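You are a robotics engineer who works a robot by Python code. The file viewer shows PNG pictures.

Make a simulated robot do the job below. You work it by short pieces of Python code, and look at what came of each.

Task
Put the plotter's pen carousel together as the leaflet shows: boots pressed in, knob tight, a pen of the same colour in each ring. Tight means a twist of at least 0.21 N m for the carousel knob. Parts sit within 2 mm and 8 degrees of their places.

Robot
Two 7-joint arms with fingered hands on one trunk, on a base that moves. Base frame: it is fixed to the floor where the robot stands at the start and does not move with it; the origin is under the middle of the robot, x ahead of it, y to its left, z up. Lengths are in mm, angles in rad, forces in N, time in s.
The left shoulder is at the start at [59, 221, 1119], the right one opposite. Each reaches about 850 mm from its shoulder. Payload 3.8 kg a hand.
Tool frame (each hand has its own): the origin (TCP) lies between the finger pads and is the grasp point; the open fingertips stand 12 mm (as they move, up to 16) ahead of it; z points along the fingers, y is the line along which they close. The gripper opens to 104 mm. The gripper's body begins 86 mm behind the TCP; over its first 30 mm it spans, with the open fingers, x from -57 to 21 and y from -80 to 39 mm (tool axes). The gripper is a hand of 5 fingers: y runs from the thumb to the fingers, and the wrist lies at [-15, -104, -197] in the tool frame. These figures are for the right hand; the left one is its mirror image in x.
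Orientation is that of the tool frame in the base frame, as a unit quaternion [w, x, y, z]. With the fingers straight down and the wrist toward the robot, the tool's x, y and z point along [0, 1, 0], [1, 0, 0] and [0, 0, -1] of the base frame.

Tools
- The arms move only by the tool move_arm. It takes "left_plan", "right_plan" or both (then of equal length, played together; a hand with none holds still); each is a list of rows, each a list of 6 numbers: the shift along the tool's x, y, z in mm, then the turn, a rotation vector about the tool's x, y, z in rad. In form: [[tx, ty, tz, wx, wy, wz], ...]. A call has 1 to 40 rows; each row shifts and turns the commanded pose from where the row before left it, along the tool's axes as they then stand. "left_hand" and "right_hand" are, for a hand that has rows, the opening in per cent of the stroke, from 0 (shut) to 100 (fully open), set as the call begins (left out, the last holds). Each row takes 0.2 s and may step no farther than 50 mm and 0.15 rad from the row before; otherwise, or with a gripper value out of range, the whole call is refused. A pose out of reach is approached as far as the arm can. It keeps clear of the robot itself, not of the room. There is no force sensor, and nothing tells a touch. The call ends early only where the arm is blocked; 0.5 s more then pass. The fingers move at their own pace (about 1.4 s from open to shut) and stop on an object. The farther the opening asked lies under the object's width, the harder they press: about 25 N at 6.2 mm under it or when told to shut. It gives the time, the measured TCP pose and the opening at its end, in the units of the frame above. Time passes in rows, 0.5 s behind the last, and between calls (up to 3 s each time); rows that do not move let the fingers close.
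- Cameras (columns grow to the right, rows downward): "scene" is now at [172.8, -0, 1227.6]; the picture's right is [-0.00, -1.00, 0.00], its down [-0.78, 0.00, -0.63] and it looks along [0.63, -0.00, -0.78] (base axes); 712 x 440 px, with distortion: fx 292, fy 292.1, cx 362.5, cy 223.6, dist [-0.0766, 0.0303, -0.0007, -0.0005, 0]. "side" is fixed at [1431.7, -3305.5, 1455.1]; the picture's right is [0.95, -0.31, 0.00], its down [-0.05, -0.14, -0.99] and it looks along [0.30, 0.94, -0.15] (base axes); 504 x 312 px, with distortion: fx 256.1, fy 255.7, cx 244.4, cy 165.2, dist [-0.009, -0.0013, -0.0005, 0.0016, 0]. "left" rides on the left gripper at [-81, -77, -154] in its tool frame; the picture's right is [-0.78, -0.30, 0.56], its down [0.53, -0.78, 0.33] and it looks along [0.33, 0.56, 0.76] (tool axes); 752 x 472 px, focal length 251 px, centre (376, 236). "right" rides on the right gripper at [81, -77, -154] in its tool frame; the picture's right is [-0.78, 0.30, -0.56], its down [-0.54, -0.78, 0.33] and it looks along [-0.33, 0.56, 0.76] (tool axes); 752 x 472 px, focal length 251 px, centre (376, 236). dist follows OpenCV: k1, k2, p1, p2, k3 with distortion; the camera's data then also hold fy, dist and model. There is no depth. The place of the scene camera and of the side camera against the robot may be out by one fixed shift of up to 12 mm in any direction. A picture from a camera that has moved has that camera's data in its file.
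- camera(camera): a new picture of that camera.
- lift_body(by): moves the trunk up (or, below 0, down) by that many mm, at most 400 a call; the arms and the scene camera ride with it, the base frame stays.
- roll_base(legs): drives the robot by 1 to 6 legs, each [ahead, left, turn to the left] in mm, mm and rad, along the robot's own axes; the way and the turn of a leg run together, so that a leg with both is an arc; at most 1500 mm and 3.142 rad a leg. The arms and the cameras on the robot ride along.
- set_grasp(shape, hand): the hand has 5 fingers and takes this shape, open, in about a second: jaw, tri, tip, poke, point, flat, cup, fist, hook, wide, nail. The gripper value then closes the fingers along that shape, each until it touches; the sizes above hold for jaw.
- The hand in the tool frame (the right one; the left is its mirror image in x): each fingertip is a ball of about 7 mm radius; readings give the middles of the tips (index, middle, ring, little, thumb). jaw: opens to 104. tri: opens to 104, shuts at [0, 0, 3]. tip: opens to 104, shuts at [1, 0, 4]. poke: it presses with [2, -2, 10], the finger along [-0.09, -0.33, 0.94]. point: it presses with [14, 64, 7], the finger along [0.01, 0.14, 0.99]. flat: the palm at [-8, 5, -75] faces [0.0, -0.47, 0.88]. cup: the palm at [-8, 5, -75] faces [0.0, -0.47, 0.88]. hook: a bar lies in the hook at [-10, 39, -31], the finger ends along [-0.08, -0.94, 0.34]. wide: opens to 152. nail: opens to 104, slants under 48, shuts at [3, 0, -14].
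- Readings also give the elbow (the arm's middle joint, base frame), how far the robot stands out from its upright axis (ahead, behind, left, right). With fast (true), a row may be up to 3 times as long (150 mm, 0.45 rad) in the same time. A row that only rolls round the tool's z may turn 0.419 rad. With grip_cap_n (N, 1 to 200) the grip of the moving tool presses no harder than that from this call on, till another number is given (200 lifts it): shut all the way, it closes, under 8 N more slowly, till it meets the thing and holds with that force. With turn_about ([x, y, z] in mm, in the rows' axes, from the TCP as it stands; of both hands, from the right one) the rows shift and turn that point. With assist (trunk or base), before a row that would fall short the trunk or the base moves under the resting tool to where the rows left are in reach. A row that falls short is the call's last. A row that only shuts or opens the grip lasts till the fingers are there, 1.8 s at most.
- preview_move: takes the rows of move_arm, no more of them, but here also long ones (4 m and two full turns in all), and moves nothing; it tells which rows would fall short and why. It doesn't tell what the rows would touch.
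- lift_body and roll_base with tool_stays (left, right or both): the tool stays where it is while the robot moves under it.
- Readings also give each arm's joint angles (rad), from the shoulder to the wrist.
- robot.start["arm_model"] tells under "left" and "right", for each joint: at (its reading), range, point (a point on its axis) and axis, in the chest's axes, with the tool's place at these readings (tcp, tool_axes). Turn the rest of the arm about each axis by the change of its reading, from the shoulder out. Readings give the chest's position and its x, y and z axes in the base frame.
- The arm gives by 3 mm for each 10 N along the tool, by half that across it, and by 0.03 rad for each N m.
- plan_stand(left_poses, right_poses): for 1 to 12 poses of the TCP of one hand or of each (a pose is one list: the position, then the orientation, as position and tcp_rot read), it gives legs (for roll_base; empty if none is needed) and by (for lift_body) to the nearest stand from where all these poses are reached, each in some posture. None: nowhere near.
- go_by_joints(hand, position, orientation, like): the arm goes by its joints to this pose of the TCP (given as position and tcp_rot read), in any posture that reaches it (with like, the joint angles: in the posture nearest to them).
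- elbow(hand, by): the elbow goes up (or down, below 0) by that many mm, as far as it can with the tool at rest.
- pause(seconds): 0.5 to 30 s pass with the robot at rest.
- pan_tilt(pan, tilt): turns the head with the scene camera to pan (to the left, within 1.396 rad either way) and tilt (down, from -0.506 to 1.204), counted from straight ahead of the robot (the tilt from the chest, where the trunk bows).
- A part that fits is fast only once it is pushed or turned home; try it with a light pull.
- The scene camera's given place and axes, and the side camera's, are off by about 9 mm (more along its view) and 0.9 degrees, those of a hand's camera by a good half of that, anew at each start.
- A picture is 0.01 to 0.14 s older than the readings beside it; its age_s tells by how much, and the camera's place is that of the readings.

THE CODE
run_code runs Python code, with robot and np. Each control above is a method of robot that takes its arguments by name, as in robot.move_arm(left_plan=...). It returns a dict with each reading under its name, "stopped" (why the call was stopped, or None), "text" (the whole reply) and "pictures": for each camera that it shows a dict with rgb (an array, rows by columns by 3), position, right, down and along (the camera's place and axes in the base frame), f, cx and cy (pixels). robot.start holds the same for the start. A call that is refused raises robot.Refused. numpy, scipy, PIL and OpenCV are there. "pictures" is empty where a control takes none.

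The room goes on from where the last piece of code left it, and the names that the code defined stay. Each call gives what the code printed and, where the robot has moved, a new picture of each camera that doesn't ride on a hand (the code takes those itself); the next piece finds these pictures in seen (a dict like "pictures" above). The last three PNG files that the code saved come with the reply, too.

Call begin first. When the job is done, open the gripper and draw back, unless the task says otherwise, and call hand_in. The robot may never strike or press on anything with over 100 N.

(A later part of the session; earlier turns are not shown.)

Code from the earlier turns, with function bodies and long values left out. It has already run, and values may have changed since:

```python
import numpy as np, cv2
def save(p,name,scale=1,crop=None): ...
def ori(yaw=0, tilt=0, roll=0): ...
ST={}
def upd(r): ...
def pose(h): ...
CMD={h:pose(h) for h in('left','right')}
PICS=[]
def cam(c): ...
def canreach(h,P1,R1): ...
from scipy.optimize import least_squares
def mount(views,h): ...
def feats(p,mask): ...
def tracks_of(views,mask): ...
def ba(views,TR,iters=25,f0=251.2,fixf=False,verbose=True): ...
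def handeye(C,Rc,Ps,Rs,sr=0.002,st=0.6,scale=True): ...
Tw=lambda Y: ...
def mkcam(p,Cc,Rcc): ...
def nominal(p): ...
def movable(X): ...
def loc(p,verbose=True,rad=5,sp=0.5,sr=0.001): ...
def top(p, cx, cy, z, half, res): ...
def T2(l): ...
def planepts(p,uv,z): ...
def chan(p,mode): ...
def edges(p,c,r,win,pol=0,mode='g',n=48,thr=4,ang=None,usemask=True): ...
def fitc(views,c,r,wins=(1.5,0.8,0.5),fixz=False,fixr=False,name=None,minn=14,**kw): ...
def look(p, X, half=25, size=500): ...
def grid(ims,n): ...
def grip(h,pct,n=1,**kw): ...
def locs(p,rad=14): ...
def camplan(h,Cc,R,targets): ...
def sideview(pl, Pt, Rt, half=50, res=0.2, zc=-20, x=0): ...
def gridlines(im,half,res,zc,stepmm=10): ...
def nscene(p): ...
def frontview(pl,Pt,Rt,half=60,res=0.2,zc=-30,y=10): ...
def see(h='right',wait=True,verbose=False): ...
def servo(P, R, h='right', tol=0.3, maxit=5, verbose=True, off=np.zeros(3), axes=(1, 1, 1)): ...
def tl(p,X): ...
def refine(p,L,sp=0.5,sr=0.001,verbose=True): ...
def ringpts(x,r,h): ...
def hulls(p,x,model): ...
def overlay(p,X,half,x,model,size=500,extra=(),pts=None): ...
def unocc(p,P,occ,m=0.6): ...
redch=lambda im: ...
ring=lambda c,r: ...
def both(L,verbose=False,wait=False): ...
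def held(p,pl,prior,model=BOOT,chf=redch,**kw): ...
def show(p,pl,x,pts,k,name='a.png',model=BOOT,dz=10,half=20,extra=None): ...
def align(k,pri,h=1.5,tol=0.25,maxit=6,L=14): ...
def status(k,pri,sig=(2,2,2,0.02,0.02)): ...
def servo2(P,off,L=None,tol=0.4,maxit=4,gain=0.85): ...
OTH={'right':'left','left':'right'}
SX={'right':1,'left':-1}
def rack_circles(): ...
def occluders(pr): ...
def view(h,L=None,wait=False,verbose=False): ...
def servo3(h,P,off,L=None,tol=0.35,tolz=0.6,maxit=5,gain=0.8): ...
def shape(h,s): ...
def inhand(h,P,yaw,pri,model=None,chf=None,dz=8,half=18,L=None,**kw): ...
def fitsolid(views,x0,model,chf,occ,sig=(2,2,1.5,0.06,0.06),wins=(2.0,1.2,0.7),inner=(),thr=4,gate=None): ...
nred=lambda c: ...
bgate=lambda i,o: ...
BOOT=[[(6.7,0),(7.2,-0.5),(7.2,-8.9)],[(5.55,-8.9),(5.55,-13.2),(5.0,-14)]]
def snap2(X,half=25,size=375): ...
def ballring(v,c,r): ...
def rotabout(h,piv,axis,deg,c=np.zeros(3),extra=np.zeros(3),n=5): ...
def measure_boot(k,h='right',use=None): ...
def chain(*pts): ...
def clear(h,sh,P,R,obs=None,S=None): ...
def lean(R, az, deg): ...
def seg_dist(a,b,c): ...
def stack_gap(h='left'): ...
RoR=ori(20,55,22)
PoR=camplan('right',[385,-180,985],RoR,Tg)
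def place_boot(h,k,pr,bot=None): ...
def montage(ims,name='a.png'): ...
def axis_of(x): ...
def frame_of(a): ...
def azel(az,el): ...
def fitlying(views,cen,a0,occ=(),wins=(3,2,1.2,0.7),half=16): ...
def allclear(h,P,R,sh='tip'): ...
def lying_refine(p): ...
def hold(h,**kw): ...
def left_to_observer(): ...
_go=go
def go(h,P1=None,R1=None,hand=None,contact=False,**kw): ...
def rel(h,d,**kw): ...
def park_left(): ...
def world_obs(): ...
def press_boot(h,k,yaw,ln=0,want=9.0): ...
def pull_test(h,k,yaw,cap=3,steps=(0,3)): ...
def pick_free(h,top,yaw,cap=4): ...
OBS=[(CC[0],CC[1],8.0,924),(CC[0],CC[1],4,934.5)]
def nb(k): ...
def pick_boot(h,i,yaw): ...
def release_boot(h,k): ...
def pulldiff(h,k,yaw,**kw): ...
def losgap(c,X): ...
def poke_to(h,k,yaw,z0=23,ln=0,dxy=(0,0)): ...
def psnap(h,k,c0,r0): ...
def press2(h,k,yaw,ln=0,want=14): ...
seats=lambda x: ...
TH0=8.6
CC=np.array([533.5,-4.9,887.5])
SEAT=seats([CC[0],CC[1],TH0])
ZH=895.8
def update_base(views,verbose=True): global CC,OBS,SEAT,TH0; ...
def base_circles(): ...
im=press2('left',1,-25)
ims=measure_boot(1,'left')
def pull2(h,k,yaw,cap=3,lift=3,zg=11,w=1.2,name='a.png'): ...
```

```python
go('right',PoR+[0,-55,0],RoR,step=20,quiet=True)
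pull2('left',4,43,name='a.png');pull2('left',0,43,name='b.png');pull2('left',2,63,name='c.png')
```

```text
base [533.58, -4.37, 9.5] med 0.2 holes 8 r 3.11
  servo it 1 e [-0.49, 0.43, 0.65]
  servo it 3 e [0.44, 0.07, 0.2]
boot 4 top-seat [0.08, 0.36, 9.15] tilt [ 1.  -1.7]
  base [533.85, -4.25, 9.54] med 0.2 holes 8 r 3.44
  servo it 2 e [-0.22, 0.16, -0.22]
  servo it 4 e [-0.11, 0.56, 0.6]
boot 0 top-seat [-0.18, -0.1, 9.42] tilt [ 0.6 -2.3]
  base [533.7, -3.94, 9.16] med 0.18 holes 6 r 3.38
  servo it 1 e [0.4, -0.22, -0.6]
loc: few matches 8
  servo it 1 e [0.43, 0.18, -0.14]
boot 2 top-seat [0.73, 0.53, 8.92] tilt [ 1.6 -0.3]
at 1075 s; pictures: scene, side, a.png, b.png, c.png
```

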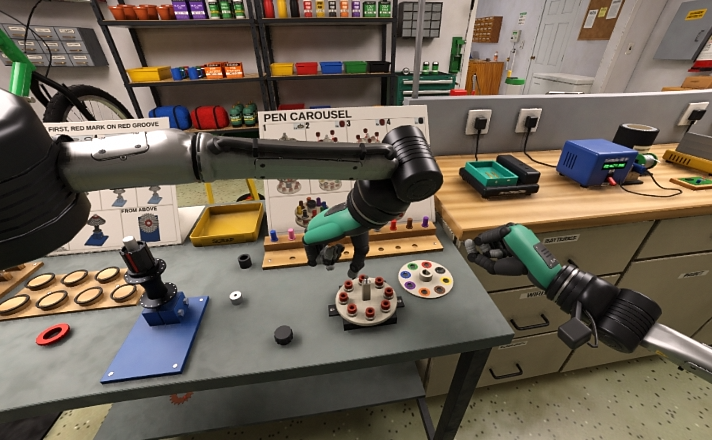

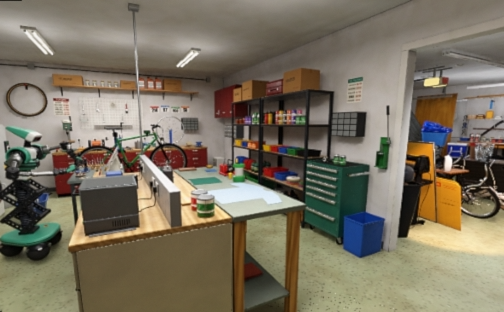

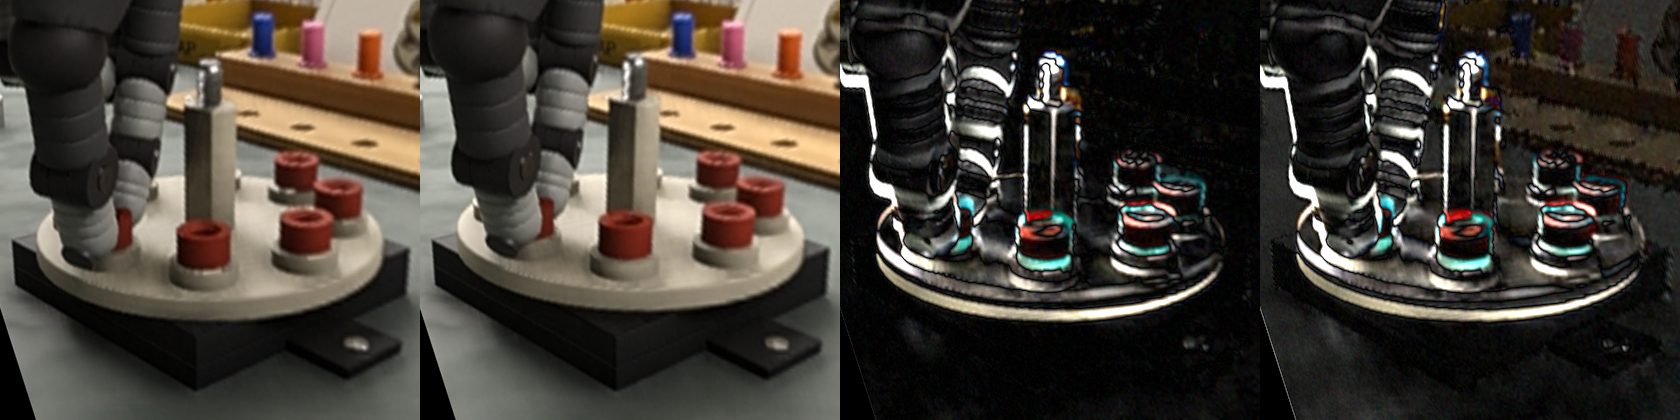

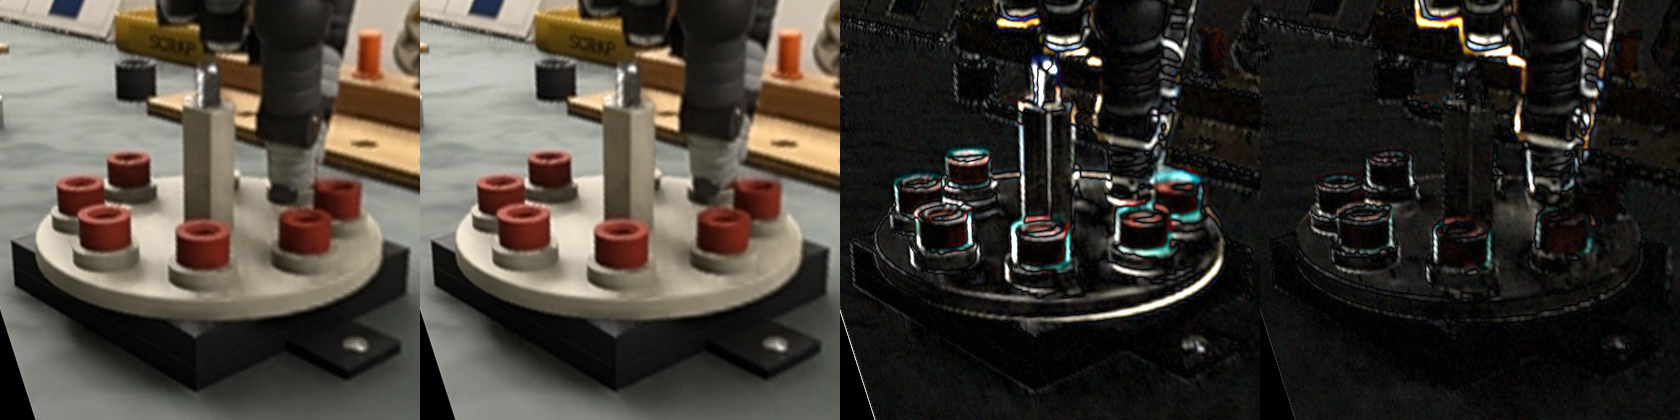

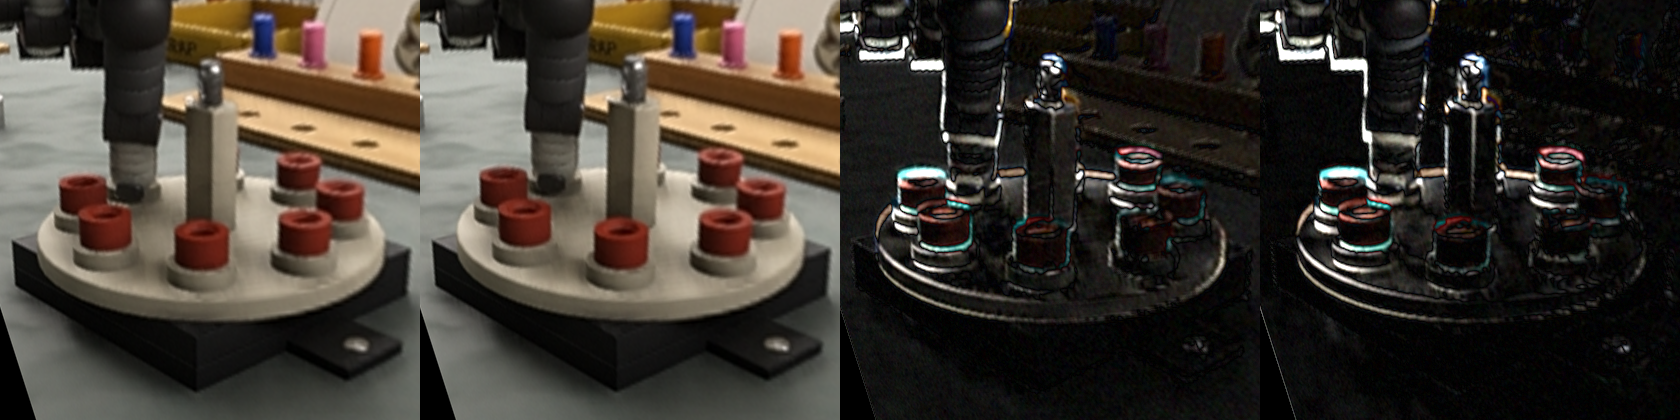

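```python
po0=np.array([-2.7,-0.5,3.0])
for y in(-30,-15,0,30,45,60,75):
    print(y,[float(clear('left','poke',SEAT[0]+[0,0,13]-lean(ori(y,0),TH0,ln)@po0,lean(ori(y,0),TH0,ln))) for ln in(0,10,15)])
```

```text
-30 [4.2, 9.9, 12.8]
-15 [-0.5, 6.8, 10.5]
0 [-4.0, 4.7, 9.0]
30 [5.5, 12.1, 15.7]
45 [13.7, 19.4, 22.3]
60 [16.6, 23.2, 26.4]
75 [9.9, 16.4, 20.0]
at 1075 s; pictures: none, as the robot has not moved
```

```python
update_base([view('left'),view('right')])
im=press2('left',0,45);save(grid(im,2),'b.png')
pull2('left',0,43,zg=10.6,name='a.png')
```

```text
base [533.45, -4.58, 8.07] med 0.18 holes 8 r 3.36
  poke tip [-2.4  1.3  3.3]
  servo it 4 e [-0.23, -0.03, -0.03]
  ball-seat [ 0.4 -0.2 16.3] defl [-0.4 -0.4  1.3] read [ 0.  -1.1  1.4] tip [-2.6, 0.5, 2.5]
  ball-seat [-1.1 -1.8 14.3] defl [-0.1 -0.   3. ] read [0.5 0.1 1.7] tip [-2.7, -2.1, 2.4]
  ball-seat [-1.  -1.5 14.2] defl [-0.   0.3  6.7] read [0.4 0.1 5.5] tip [-2.7, -2.1, 2.4]
  ball-seat [-1.8 -0.3 13.8] defl [-0.3 -0.2 10.8] read [ 0.1 -0.3  9.6] tip [-1.1, -1.3, 3.1]
  ball-seat [-2.2 -0.7 13.3] defl [-0.7 -0.6 13.7] read [-0.4  0.4 13.1] tip [-1.1, -1.3, 3.1]
  base [533.58, -4.64, 8.74] med 0.17 holes 8 r 3.27
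  servo it 2 e [0.35, -0.43, -0.72]
  servo it 2 e [0.0, -0.42, -0.09]
boot 0 top-seat [0.14, -0.19, 9.32] tilt [-0.3 -2. ]
at 1110 s; pictures: scene, side, b.png, a.png
```

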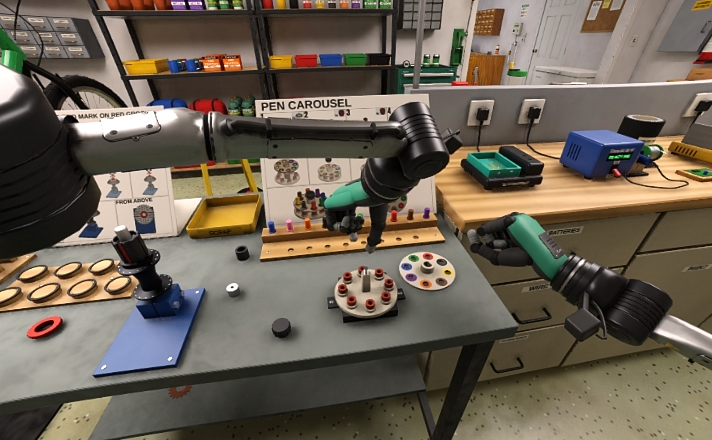

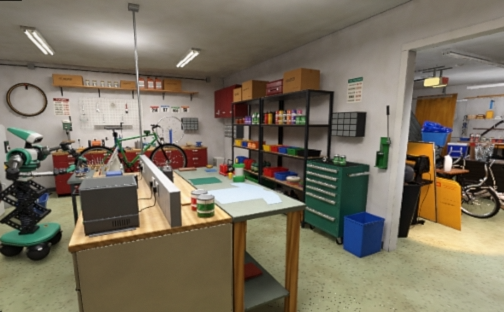

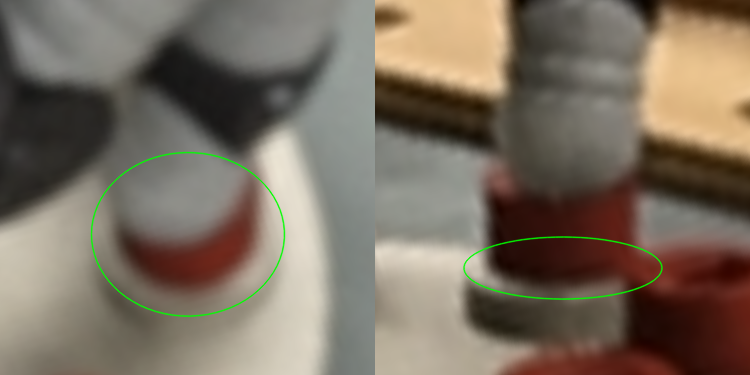

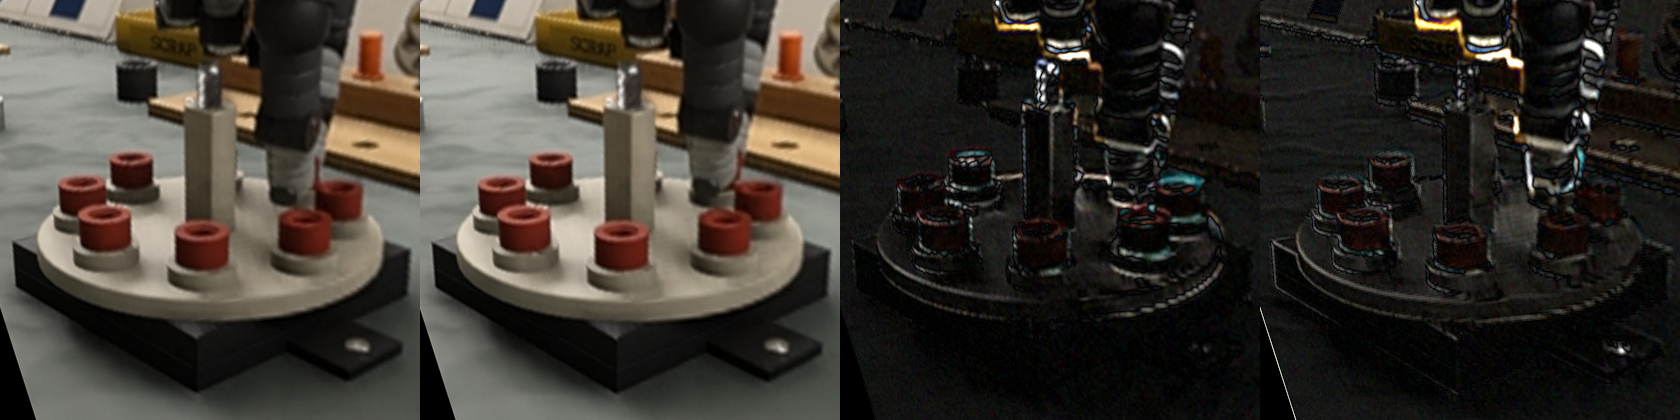

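```python
Lp=[PICS[-5],PICS[-4],PICS[-3],PICS[-1]];print([p['cam'] for p in Lp])
Lp=[loc(p) for p in Lp]
save(grid([overlay(v,SEAT[0]+[0,0,5],20,np.r_[SEAT[0]+[0,0,9.2],0,0],[BOOT[0]],420,[ring(SEAT[0],9.57)]) for v in Lp],4),'a.png')
for p in Lp: print(p['state']['left_fingertips'][0],p['state']['left_fingertips'][4],p['state']['left_position'])
```

```text
['right', 'right', 'right', 'right']
loc n 208 med 0.37 Pt [571.35, -181.88, 952.89] vs read [0.67, 0.14, 0.22]
loc n 205 med 0.36 Pt [571.35, -181.88, 952.91] vs read [0.67, 0.14, 0.25]
loc n 215 med 0.37 Pt [571.15, -182.08, 952.74] vs read [0.42, -0.12, 0.19]
loc n 205 med 0.32 Pt [570.99, -181.99, 952.84] vs read [0.35, 0.12, 0.22]
[-0.9, 11.6, 3.9] [0.4, -14.6, 3.2] [573.9, 2.7, 898.5]
[-0.9, 11.6, 3.9] [0.4, -14.6, 3.2] [572.9, 1.6, 900.1]
[-0.9, 11.6, 3.9] [0.4, -14.6, 3.2] [573.7, 2.8, 901.4]
[-0.3, 18.9, 4.1] [0.5, -20.2, 3.0] [573.4, 2.5, 957.4]
at 1110 s; pictures: a.png
```

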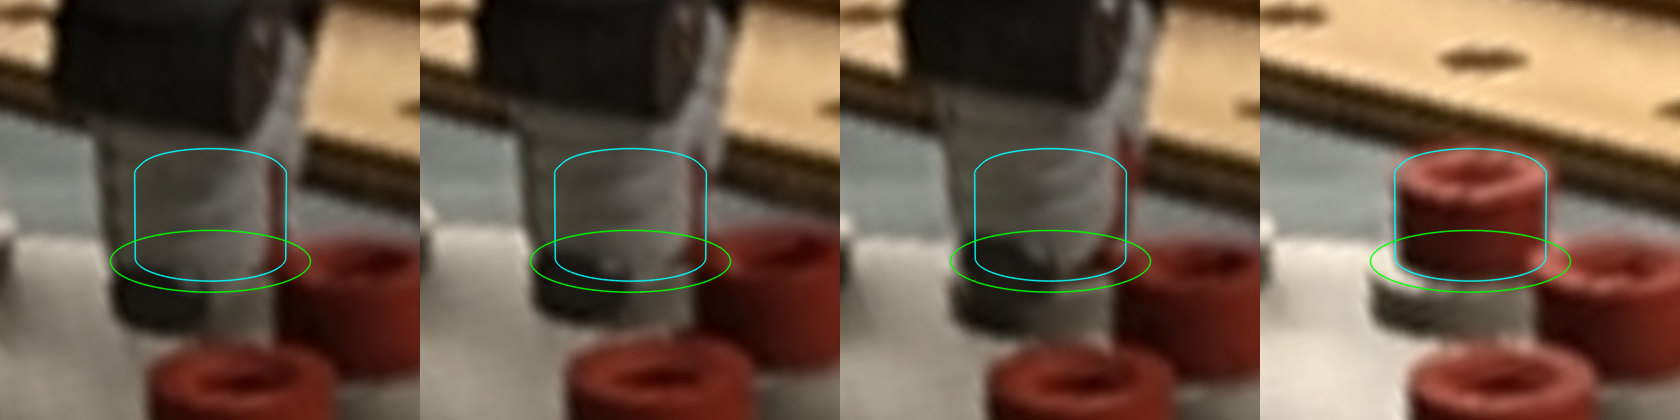

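```python
def pinch_at(h,k,yaw,zg=11,cap=3):
    if CMD[h][0][2]<945: rel(h,[0,0,960-CMD[h][0][2]],quiet=True)
    update_base([view(h),view(OTH[h])])
    if ST[h+'_shape']!='tip': hold(h,grip_cap_n=200);shape(h,'tip')
    R=ori(yaw,0);Lc=base_circles();off=np.array([0.6*SX[h],-1.2,0])
    assert clear(h,'tip',SEAT[k]+[0,0,12],R)>2
    assert canreach(h,SEAT[k]+[0,0,10],R)
    go(h,SEAT[k]+[0,0,72],R,hand=25,quiet=True,grip_cap_n=200)
    go(h,SEAT[k]+[0,0,26],R,step=16,quiet=True)
    p,e=servo3(h,SEAT[k]+[0,0,25],off,Lc,tol=0.6,tolz=1.5)
    rel(h,e+[0,0,-11],n=3,quiet=True)
    p,e=servo3(h,SEAT[k]+[0,0,zg],off,Lc,tol=0.45,tolz=0.55,maxit=4)
    grip(h,0,grip_cap_n=cap);upd(robot.pause(seconds=0.5))
def tsnap(h,k,L,tag=''):
    p=view(h);pl=view(OTH[h])
    print('  ',tag,'Pt-seat',(p['Pt']-SEAT[k]).round(2).tolist(),'Pt-cmd',(p['Pt']-CMD[h][0]).round(2).tolist(),'read-cmd',(pose(h)[0]-CMD[h][0]).round(1).tolist())
    L.append([overlay(pl,SEAT[k]+[0,0,4],17,np.r_[SEAT[k]+[0,0,9.2],0,0],[BOOT[0]],330,[ring(SEAT[k],9.57)]),look(p,SEAT[k]+[0,0,4],17,330)])
def unpinch(h,dz):
    rel(h,[0,0,dz],n=4,quiet=True);grip(h,24)
    rel(h,[0,0,18],n=4,quiet=True);rel(h,[0,0,42],quiet=True)
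go('right',PoR+[0,-10,0],RoR,step=20,quiet=True) if False else None
rel('left',[0,0,15],quiet=True);go('left',None,ori(-27,0),quiet=True)
go('right',PoR+[0,-15,0],RoR,step=20,quiet=True)
pinch_at('left',0,-27);L=[];tsnap('left',0,L,'closed')
for dz in(1.5,1.5):
    rel('left',[0,0,dz],n=4,quiet=True);tsnap('left',0,L,'up')
rel('left',[0,0,-2.8],n=4,quiet=True);tsnap('left',0,L,'down')
unpinch('left',0.1);tsnap('left',0,L,'free');montage(L)
```

```text
base [533.56, -4.22, 8.71] med 0.17 holes 8 r 3.23
  servo it 1 e [0.24, 0.15, 0.41]
  servo it 2 e [0.09, -0.37, 0.05]
   closed Pt-seat [1.15, 0.32, 11.15] Pt-cmd [3.08, -0.74, -1.99] read-cmd [2.2, -0.8, -2.2]
   up Pt-seat [0.93, 0.17, 12.94] Pt-cmd [2.87, -0.89, -1.7] read-cmd [3.0, -0.5, -2.1]
   up Pt-seat [0.93, -0.27, 14.58] Pt-cmd [2.86, -1.33, -1.55] read-cmd [2.7, -2.4, -2.1]
   down Pt-seat [0.77, -0.34, 12.26] Pt-cmd [2.71, -1.39, -1.08] read-cmd [2.2, -0.7, -1.6]
   free Pt-seat [0.89, 0.39, 71.58] Pt-cmd [2.82, -0.66, -1.86] read-cmd [3.1, -2.5, -1.7]
at 1128 s; pictures: scene, side, a.png
```

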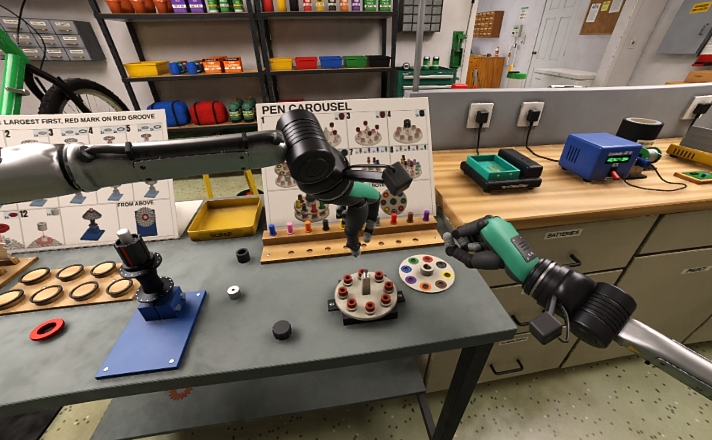

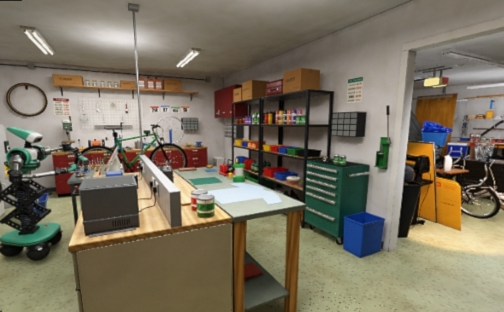

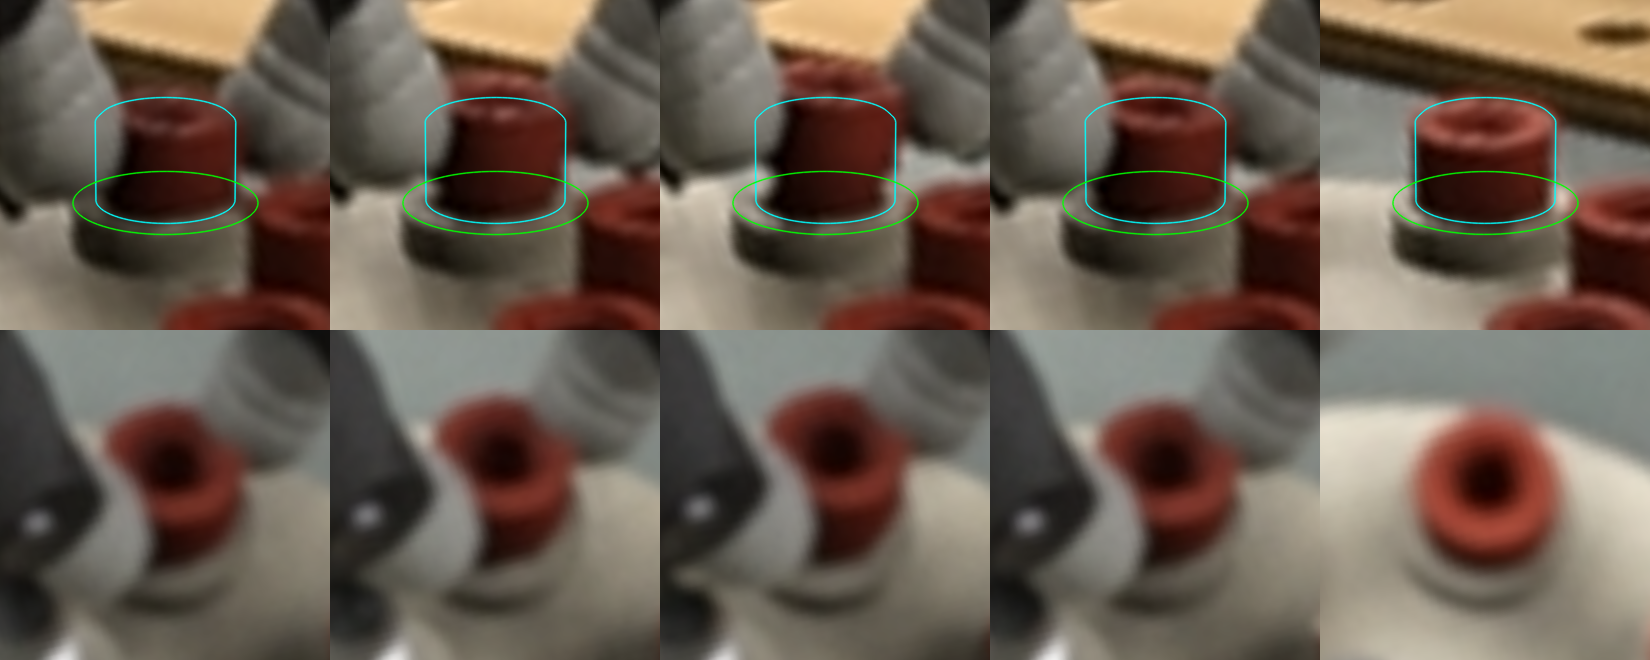

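```python
go('right',PoR+[0,-55,0],RoR,step=20,quiet=True)
update_base([view('left'),view('right')])
im=press2('left',0,45);save(grid(im,2),'b.png')
rel('left',[0,0,15],quiet=True);go('left',None,ori(-27,0),quiet=True)
go('right',PoR+[0,-15,0],RoR,step=20,quiet=True)
pinch_at('left',0,-27);L=[];tsnap('left',0,L,'closed')
for dz in(1.5,1.5):
    rel('left',[0,0,dz],n=4,quiet=True);tsnap('left',0,L,'up')
montage(L)
```

```text
base [533.78, -4.32, 8.86] med 0.18 holes 8 r 3.25
  poke tip [-2.4 -0.1  2.9]
  servo it 1 e [-0.39, 0.32, -0.78]
  ball-seat [ 1.3  0.5 16.4] defl [0.2 0.3 2.1] read [1.5 0.  1.8] tip [-2.4, -0.1, 2.9]
  ball-seat [ 1.   1.7 16.2] defl [0.9 1.2 5.5] read [2.2 2.1 5.1] tip [-1.5, -0.6, 2.8]
  ball-seat [ 1.5 -0.8 16.9] defl [0.6 0.6 8.8] read [2.3 0.1 8.1] tip [-3.4, -1.3, 1.6]
  ball-seat [ 0.9  1.3 15.4] defl [ 1.1  1.  12.7] read [ 2.7  0.3 12.3] tip [-1.4, -1.0, 3.1]
  ball-seat [ 1.6 -0.8 16.1] defl [ 0.8  0.8 13.6] read [ 2.4  0.1 13.2] tip [-3.4, -1.5, 1.8]
  base [533.5, -4.33, 8.71] med 0.19 holes 8 r 3.2
  servo it 1 e [0.28, 0.39, 0.05]
  servo it 2 e [0.3, -0.07, -0.16]
   closed Pt-seat [0.66, 0.29, 11.19] Pt-cmd [2.34, -0.61, -0.57] read-cmd [1.0, -1.2, -0.3]
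   up Pt-seat [0.78, -0.24, 11.7] Pt-cmd [2.47, -1.14, -1.56] read-cmd [2.8, -1.2, -1.7]
   up Pt-seat [0.71, -0.07, 12.96] Pt-cmd [2.39, -0.97, -1.8] read-cmd [2.2, -2.3, -1.8]
at 1161 s; pictures: scene, side, b.png, a.png
```

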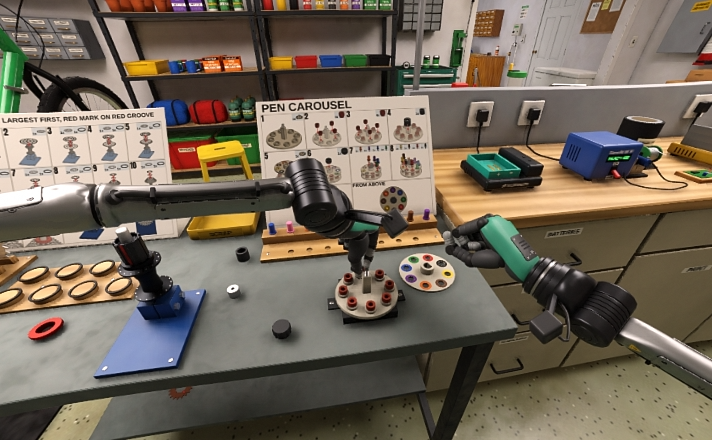

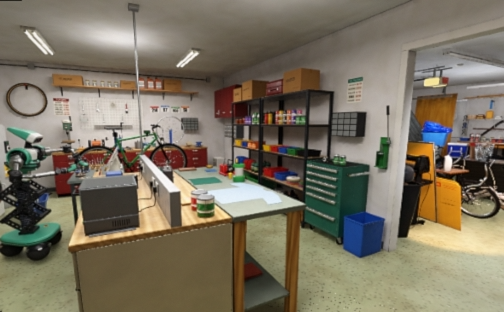

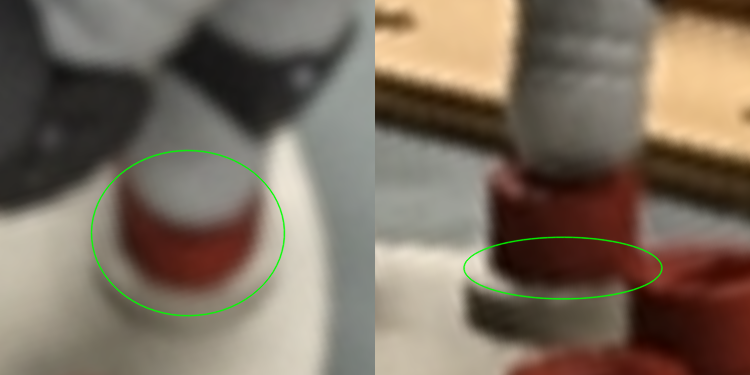

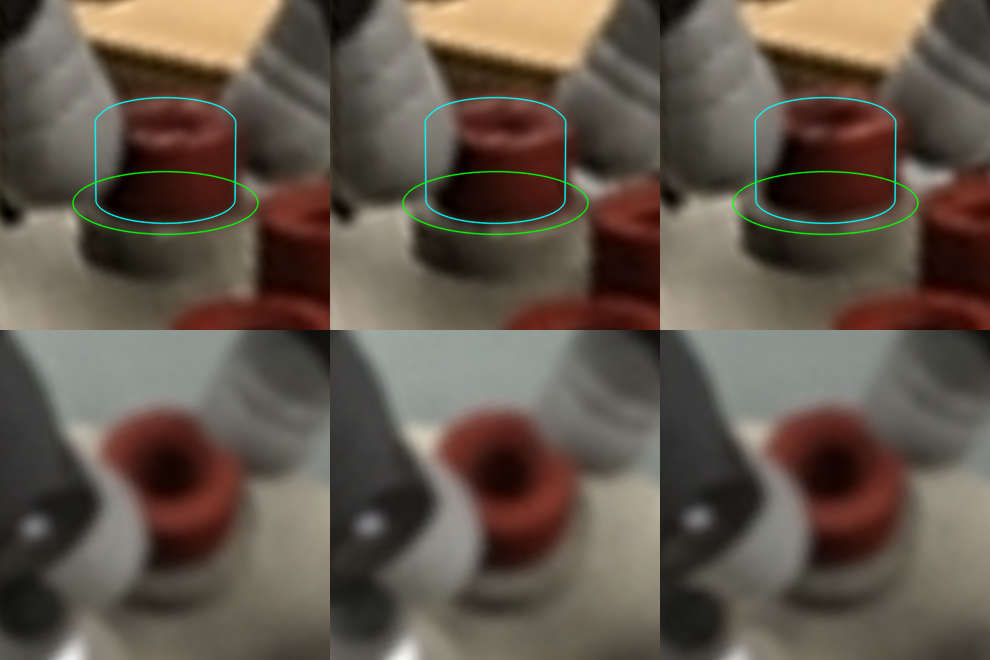

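```python
rel('left',[0,0,-2.6],n=5,quiet=True);L=[];tsnap('left',0,L,'down')
unpinch('left',0.0);tsnap('left',0,L,'free');montage(L)
go('right',PoR+[0,-70,0],RoR,step=20,quiet=True)
print(canreach('left',SEAT[6]+[0,0,72],ori(-47,0)),canreach('left',SEAT[6]+[0,0,10],ori(-47,0)),ST['left_joint angles'])
R=ori(-47,0);print(SEAT[6]+[0,0,11]+R@[-85,-70,-159],SEAT[6]+[0,0,11]+R@[15,-104,-197],CMD['right'][0]+RoR@[-15,-104,-197])
```

```text
down Pt-seat [0.83, -0.12, 11.93] Pt-cmd [2.51, -1.02, -0.23] read-cmd [2.7, -1.5, -0.8]
   free Pt-seat [0.53, -0.37, 71.42] Pt-cmd [2.21, -1.27, -0.74] read-cmd [1.8, -0.7, -1.5]
True True [1.946, 0.538, -1.719, 1.682, 1.293, -1.019, 0.798]
[ 429.7  -50.6 1057.5] [ 479.6   42.4 1095.5] [ 410.1 -349.6  968.1]
at 1168 s; pictures: scene, side, a.png
```

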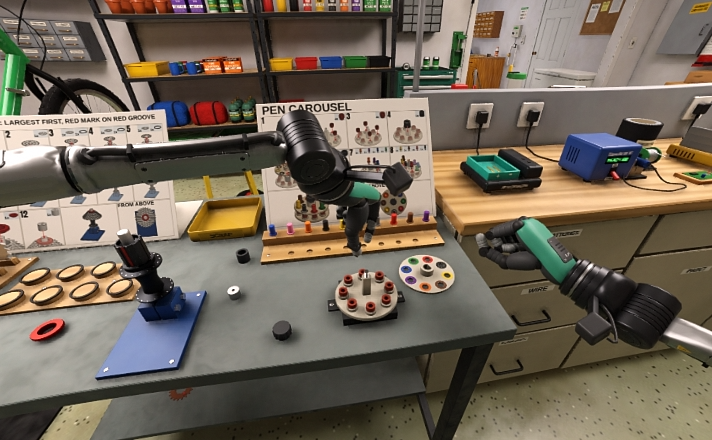

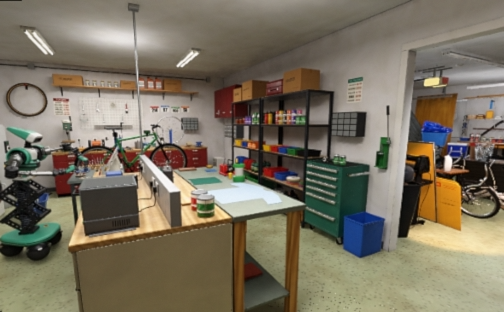

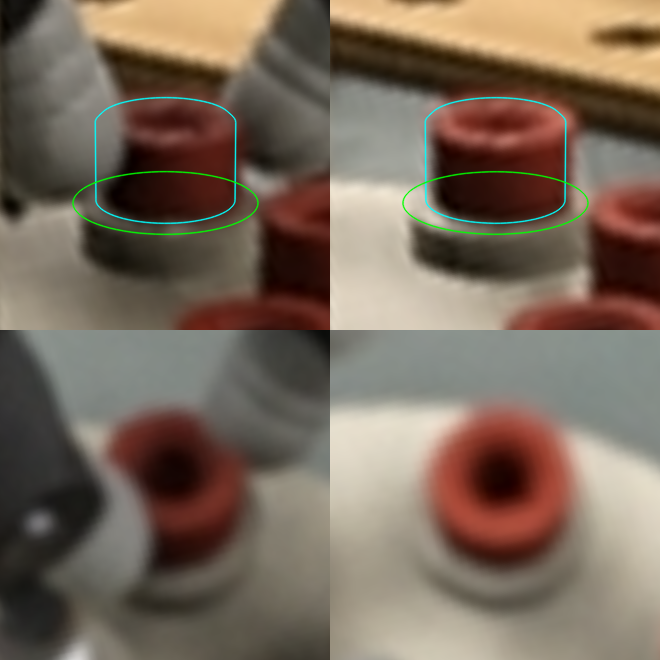

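```python
def gentle(h,k,yaw,name='a.png'):
    pinch_at(h,k,yaw);L=[];tsnap(h,k,L,'closed')
    for dz in(1.3,1.3):
        rel(h,[0,0,dz],n=4,quiet=True);tsnap(h,k,L,'up')
    rel(h,[0,0,-2.4],n=5,quiet=True);tsnap(h,k,L,'down')
    unpinch(h,0.0);tsnap(h,k,L,'free');montage(L,name)
rel('left',[0,0,12],quiet=True)
gentle('left',6,-47);print(ST['left_joint angles'])
```

```text
base [533.8, -4.89, 8.7] med 0.17 holes 8 r 3.22
  servo it 2 e [-0.39, -0.15, -0.27]
  servo it 1 e [0.4, -0.28, -0.44]
   closed Pt-seat [0.9, -0.24, 11.55] Pt-cmd [3.3, -1.3, -0.26] read-cmd [3.5, -1.1, -0.3]
   up Pt-seat [0.07, -0.44, 11.9] Pt-cmd [2.47, -1.5, -1.2] read-cmd [2.3, -1.2, -0.3]
   up Pt-seat [0.39, -0.39, 12.67] Pt-cmd [2.79, -1.45, -1.73] read-cmd [1.8, -1.2, -1.3]
   down Pt-seat [1.07, -0.65, 11.31] Pt-cmd [3.47, -1.71, -0.7] read-cmd [3.4, -2.0, -1.0]
   free Pt-seat [0.9, -0.77, 71.75] Pt-cmd [3.3, -1.83, -0.25] read-cmd [2.2, -2.0, -0.5]
[1.908, 0.487, -1.674, 1.676, 1.443, -0.939, 0.456]
at 1183 s; pictures: scene, side, a.png
```

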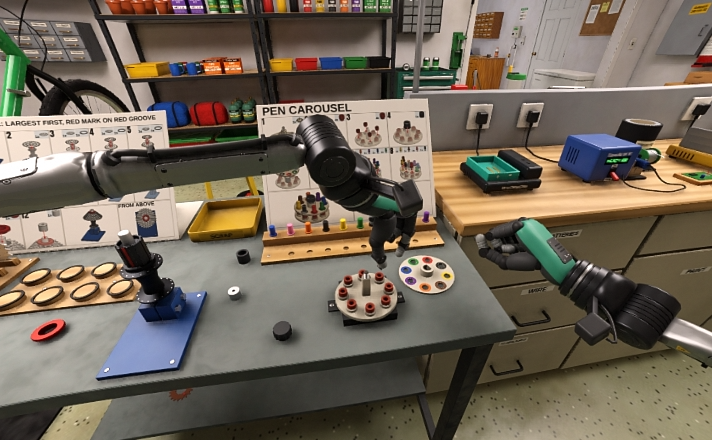

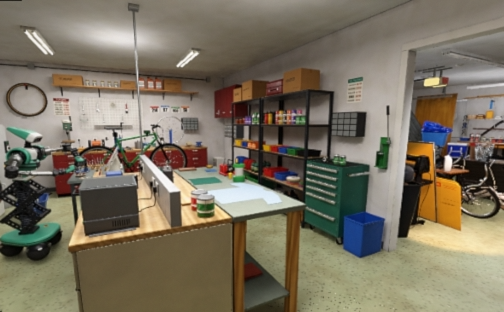

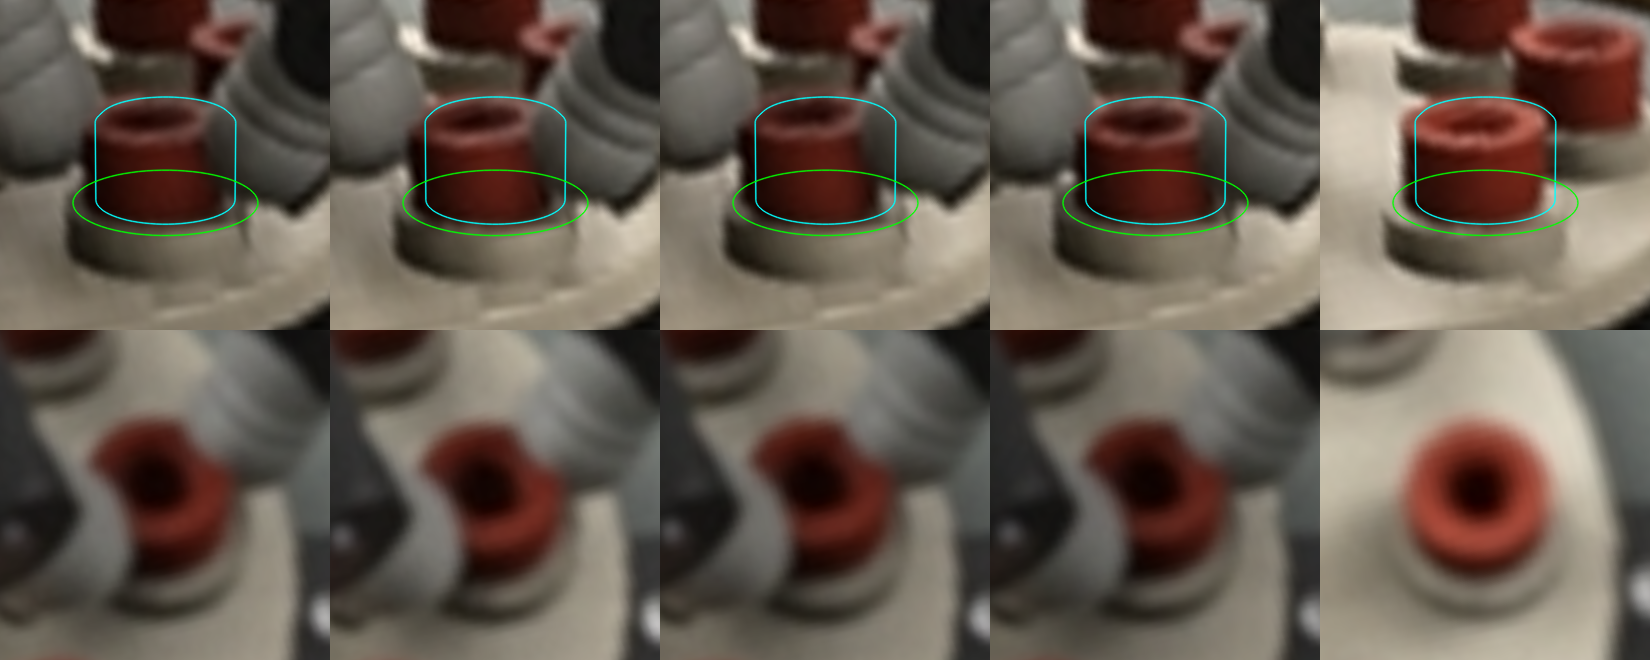

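```python
def shift(a,b,box):
    x0,y0,x1,y1=box;g=lambda im:cv2.GaussianBlur(np.log(im.astype(np.float32)+20),(0,0),2)
    A=g(a)[y0:y1,x0:x1];m=28;B=g(b)[y0-m:y1+m,x0-m:x1+m]
    r=cv2.matchTemplate(B,A,cv2.TM_CCOEFF_NORMED);_,v,_,l=cv2.minMaxLoc(r)
    return np.array(l)-m,round(v,2)
def playtest(h,k,yaw,a=1.0,name='a.png'):
    pinch_at(h,k,yaw);L=[];R=CMD[h][1];tsnap(h,k,L,'closed')
    for s,tag in((a,'+'),(-2*a,'-'),(a,'0')):
        rel(h,R[:,1]*s,n=3,quiet=True);tsnap(h,k,L,tag)
    montage(L,name);return L
L=playtest('left',6,-47)
```

```text
base [533.14, -4.57, 8.04] med 0.18 holes 5 r 3.23
  servo it 3 e [-0.48, -0.07, -0.58]
  servo it 1 e [-0.21, 0.35, -0.36]
   closed Pt-seat [1.46, 0.21, 10.76] Pt-cmd [3.2, -0.73, -1.41] read-cmd [2.6, -0.9, -1.9]
   + Pt-seat [1.61, -0.46, 10.69] Pt-cmd [2.67, -0.67, -1.48] read-cmd [1.4, -0.4, -0.9]
   - Pt-seat [0.51, -0.13, 10.9] Pt-cmd [2.94, -1.81, -1.27] read-cmd [3.1, -1.0, -0.8]
   0 Pt-seat [0.51, 0.14, 11.19] Pt-cmd [2.26, -0.81, -0.98] read-cmd [2.7, -0.3, -0.5]
at 1192 s; pictures: scene, side, a.png
```

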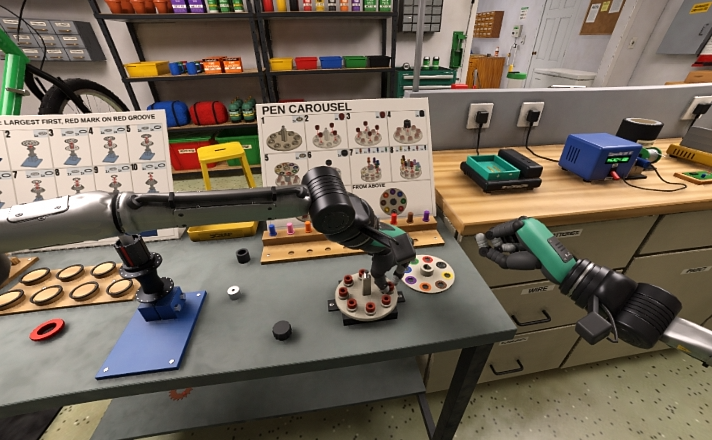

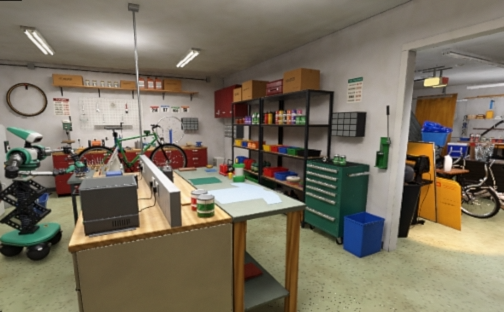

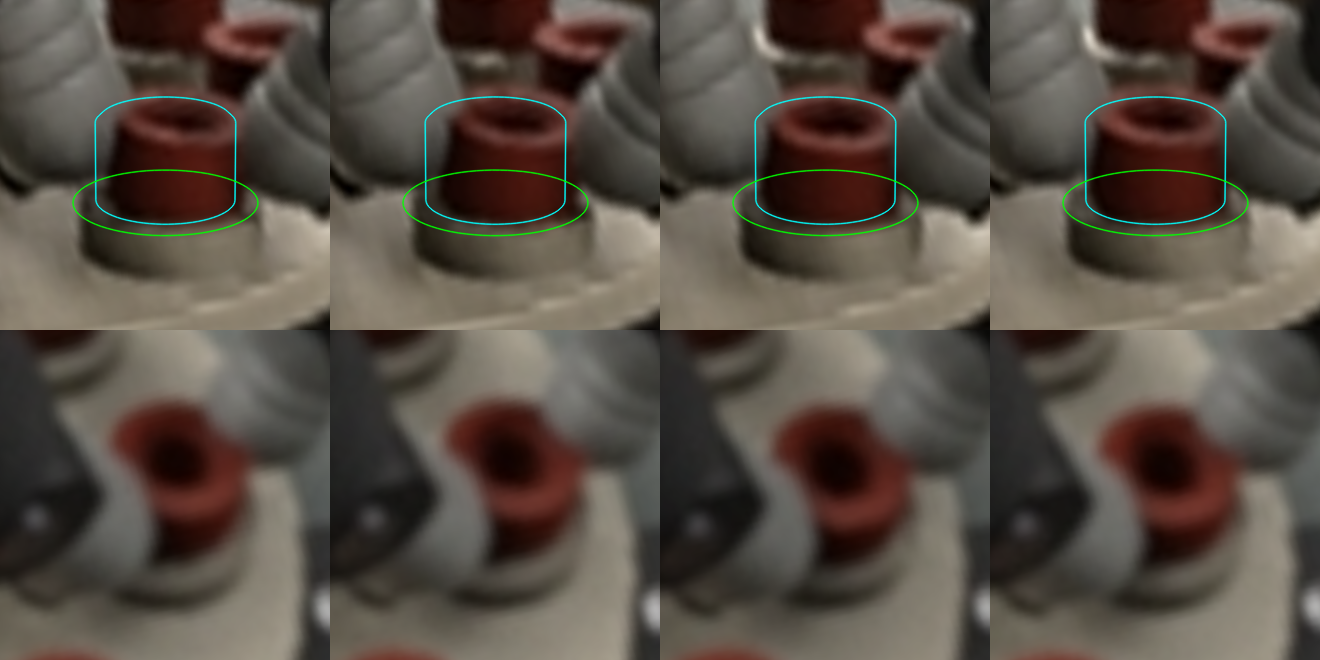

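```python
R=CMD['left'][1];L=[]
rel('left',R[:,1]*-1.3,n=3,quiet=True);tsnap('left',6,L,'-')
for dz in(1.3,1.3,1.0):
    rel('left',[0,0,dz],n=4,quiet=True);tsnap('left',6,L,'up')
montage(L)
```

```text
- Pt-seat [-0.07, 0.75, 11.06] Pt-cmd [2.55, -1.15, -1.11] read-cmd [1.9, 0.1, -1.3]
   up Pt-seat [-0.06, 0.89, 11.14] Pt-cmd [2.56, -1.01, -2.33] read-cmd [2.0, -0.0, -2.5]
   up Pt-seat [0.16, 0.58, 12.72] Pt-cmd [2.79, -1.32, -2.04] read-cmd [1.7, -0.8, -2.6]
   up Pt-seat [-0.19, 0.21, 13.95] Pt-cmd [2.43, -1.69, -1.82] read-cmd [2.1, -1.2, -1.1]
at 1196 s; pictures: scene, side, a.png
```

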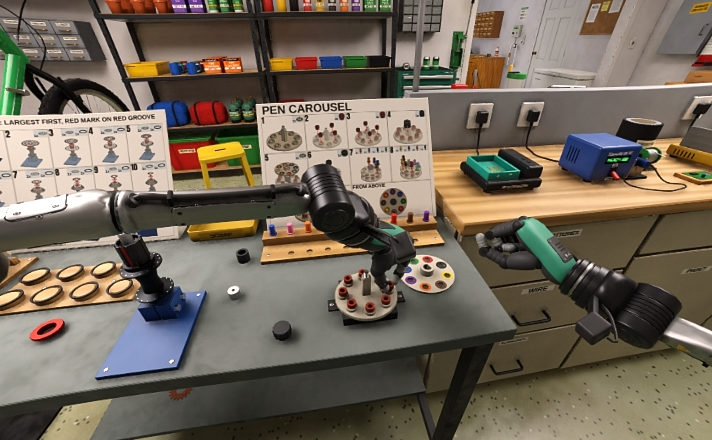

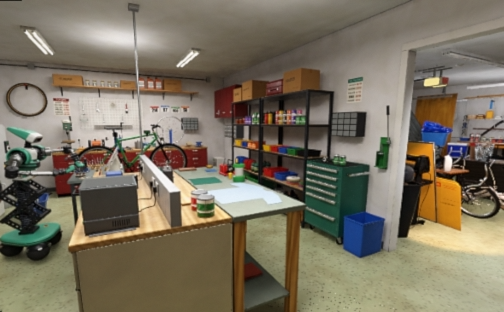

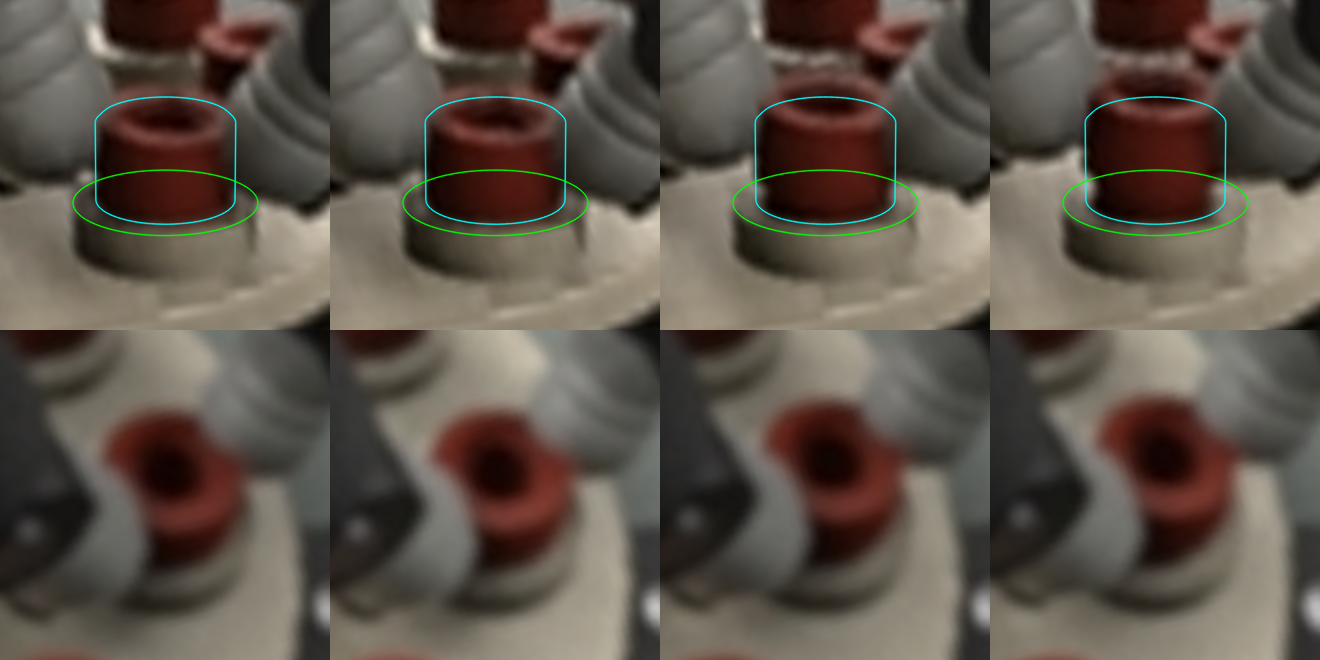

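```python
rel('left',[0,0,-3.6],n=5,quiet=True);grip('left',20,grip_cap_n=200);upd(robot.pause(seconds=0.5))
print(ST['left_fingertips'][0],ST['left_fingertips'][4])
def ecc(a,b,box):
    x0,y0,x1,y1=box;g=lambda im:cv2.GaussianBlur(np.log(im.astype(np.float32)+25),(0,0),2.0)
    A=g(a)[y0:y1,x0:x1];m=24;B=g(b)[y0-m:y1+m,x0-m:x1+m]
    r=cv2.matchTemplate(B,A,cv2.TM_CCOEFF_NORMED);_,v,_,l=cv2.minMaxLoc(r)
    return (np.array(l)-m)*0.1,v
def opic(h,k,ref=None):
    p=cam(OTH[h])
    if ref is None: ref=loc(p,verbose=False)
    q=dict(ref);q['rgb']=p['rgb']
    return look(q,SEAT[k]+[0,0,2],22,440),ref
BX=dict(boot=(175,112,265,190),seat=(112,262,328,322))
def nudge(h,k,dirs=(1,-1),start=1.5,mx=5.2):
    R=CMD[h][1];P0=CMD[h][0].copy();I0,ref=opic(h,k);out=[I0]
    for s in dirs:
        b0=None;t=start
        while t<=mx:
            _go(h,P0+R[:,1]*s*t,None,n=2,quiet=True)
            I,_=opic(h,k,ref);b,v1=ecc(I0,I,BX['boot']);se,v2=ecc(I0,I,BX['seat'])
            print('   ',s,round(t,1),'boot',b.round(1),'seat',se.round(1),'rel',(b-se).round(1),round(v1,2),round(v2,2))
            if b0 is None: b0=se[0]
            if abs(se[0]-b0)>=0.35: break
            t+=0.6
        out.append(I)
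    _go(h,P0,None,n=2,quiet=True);I,_=opic(h,k,ref);out.append(I)
    return out
I0,ref=opic('left',6);im=I0.copy()
for b in BX.values(): cv2.rectangle(im,b[:2],b[2:],(0,255,0),1)
save(im,'a.png')
```

```text
[0.5, 18.3, 3.9] [-0.2, -17.8, 2.7]
at 1199 s; pictures: scene, side, a.png
```

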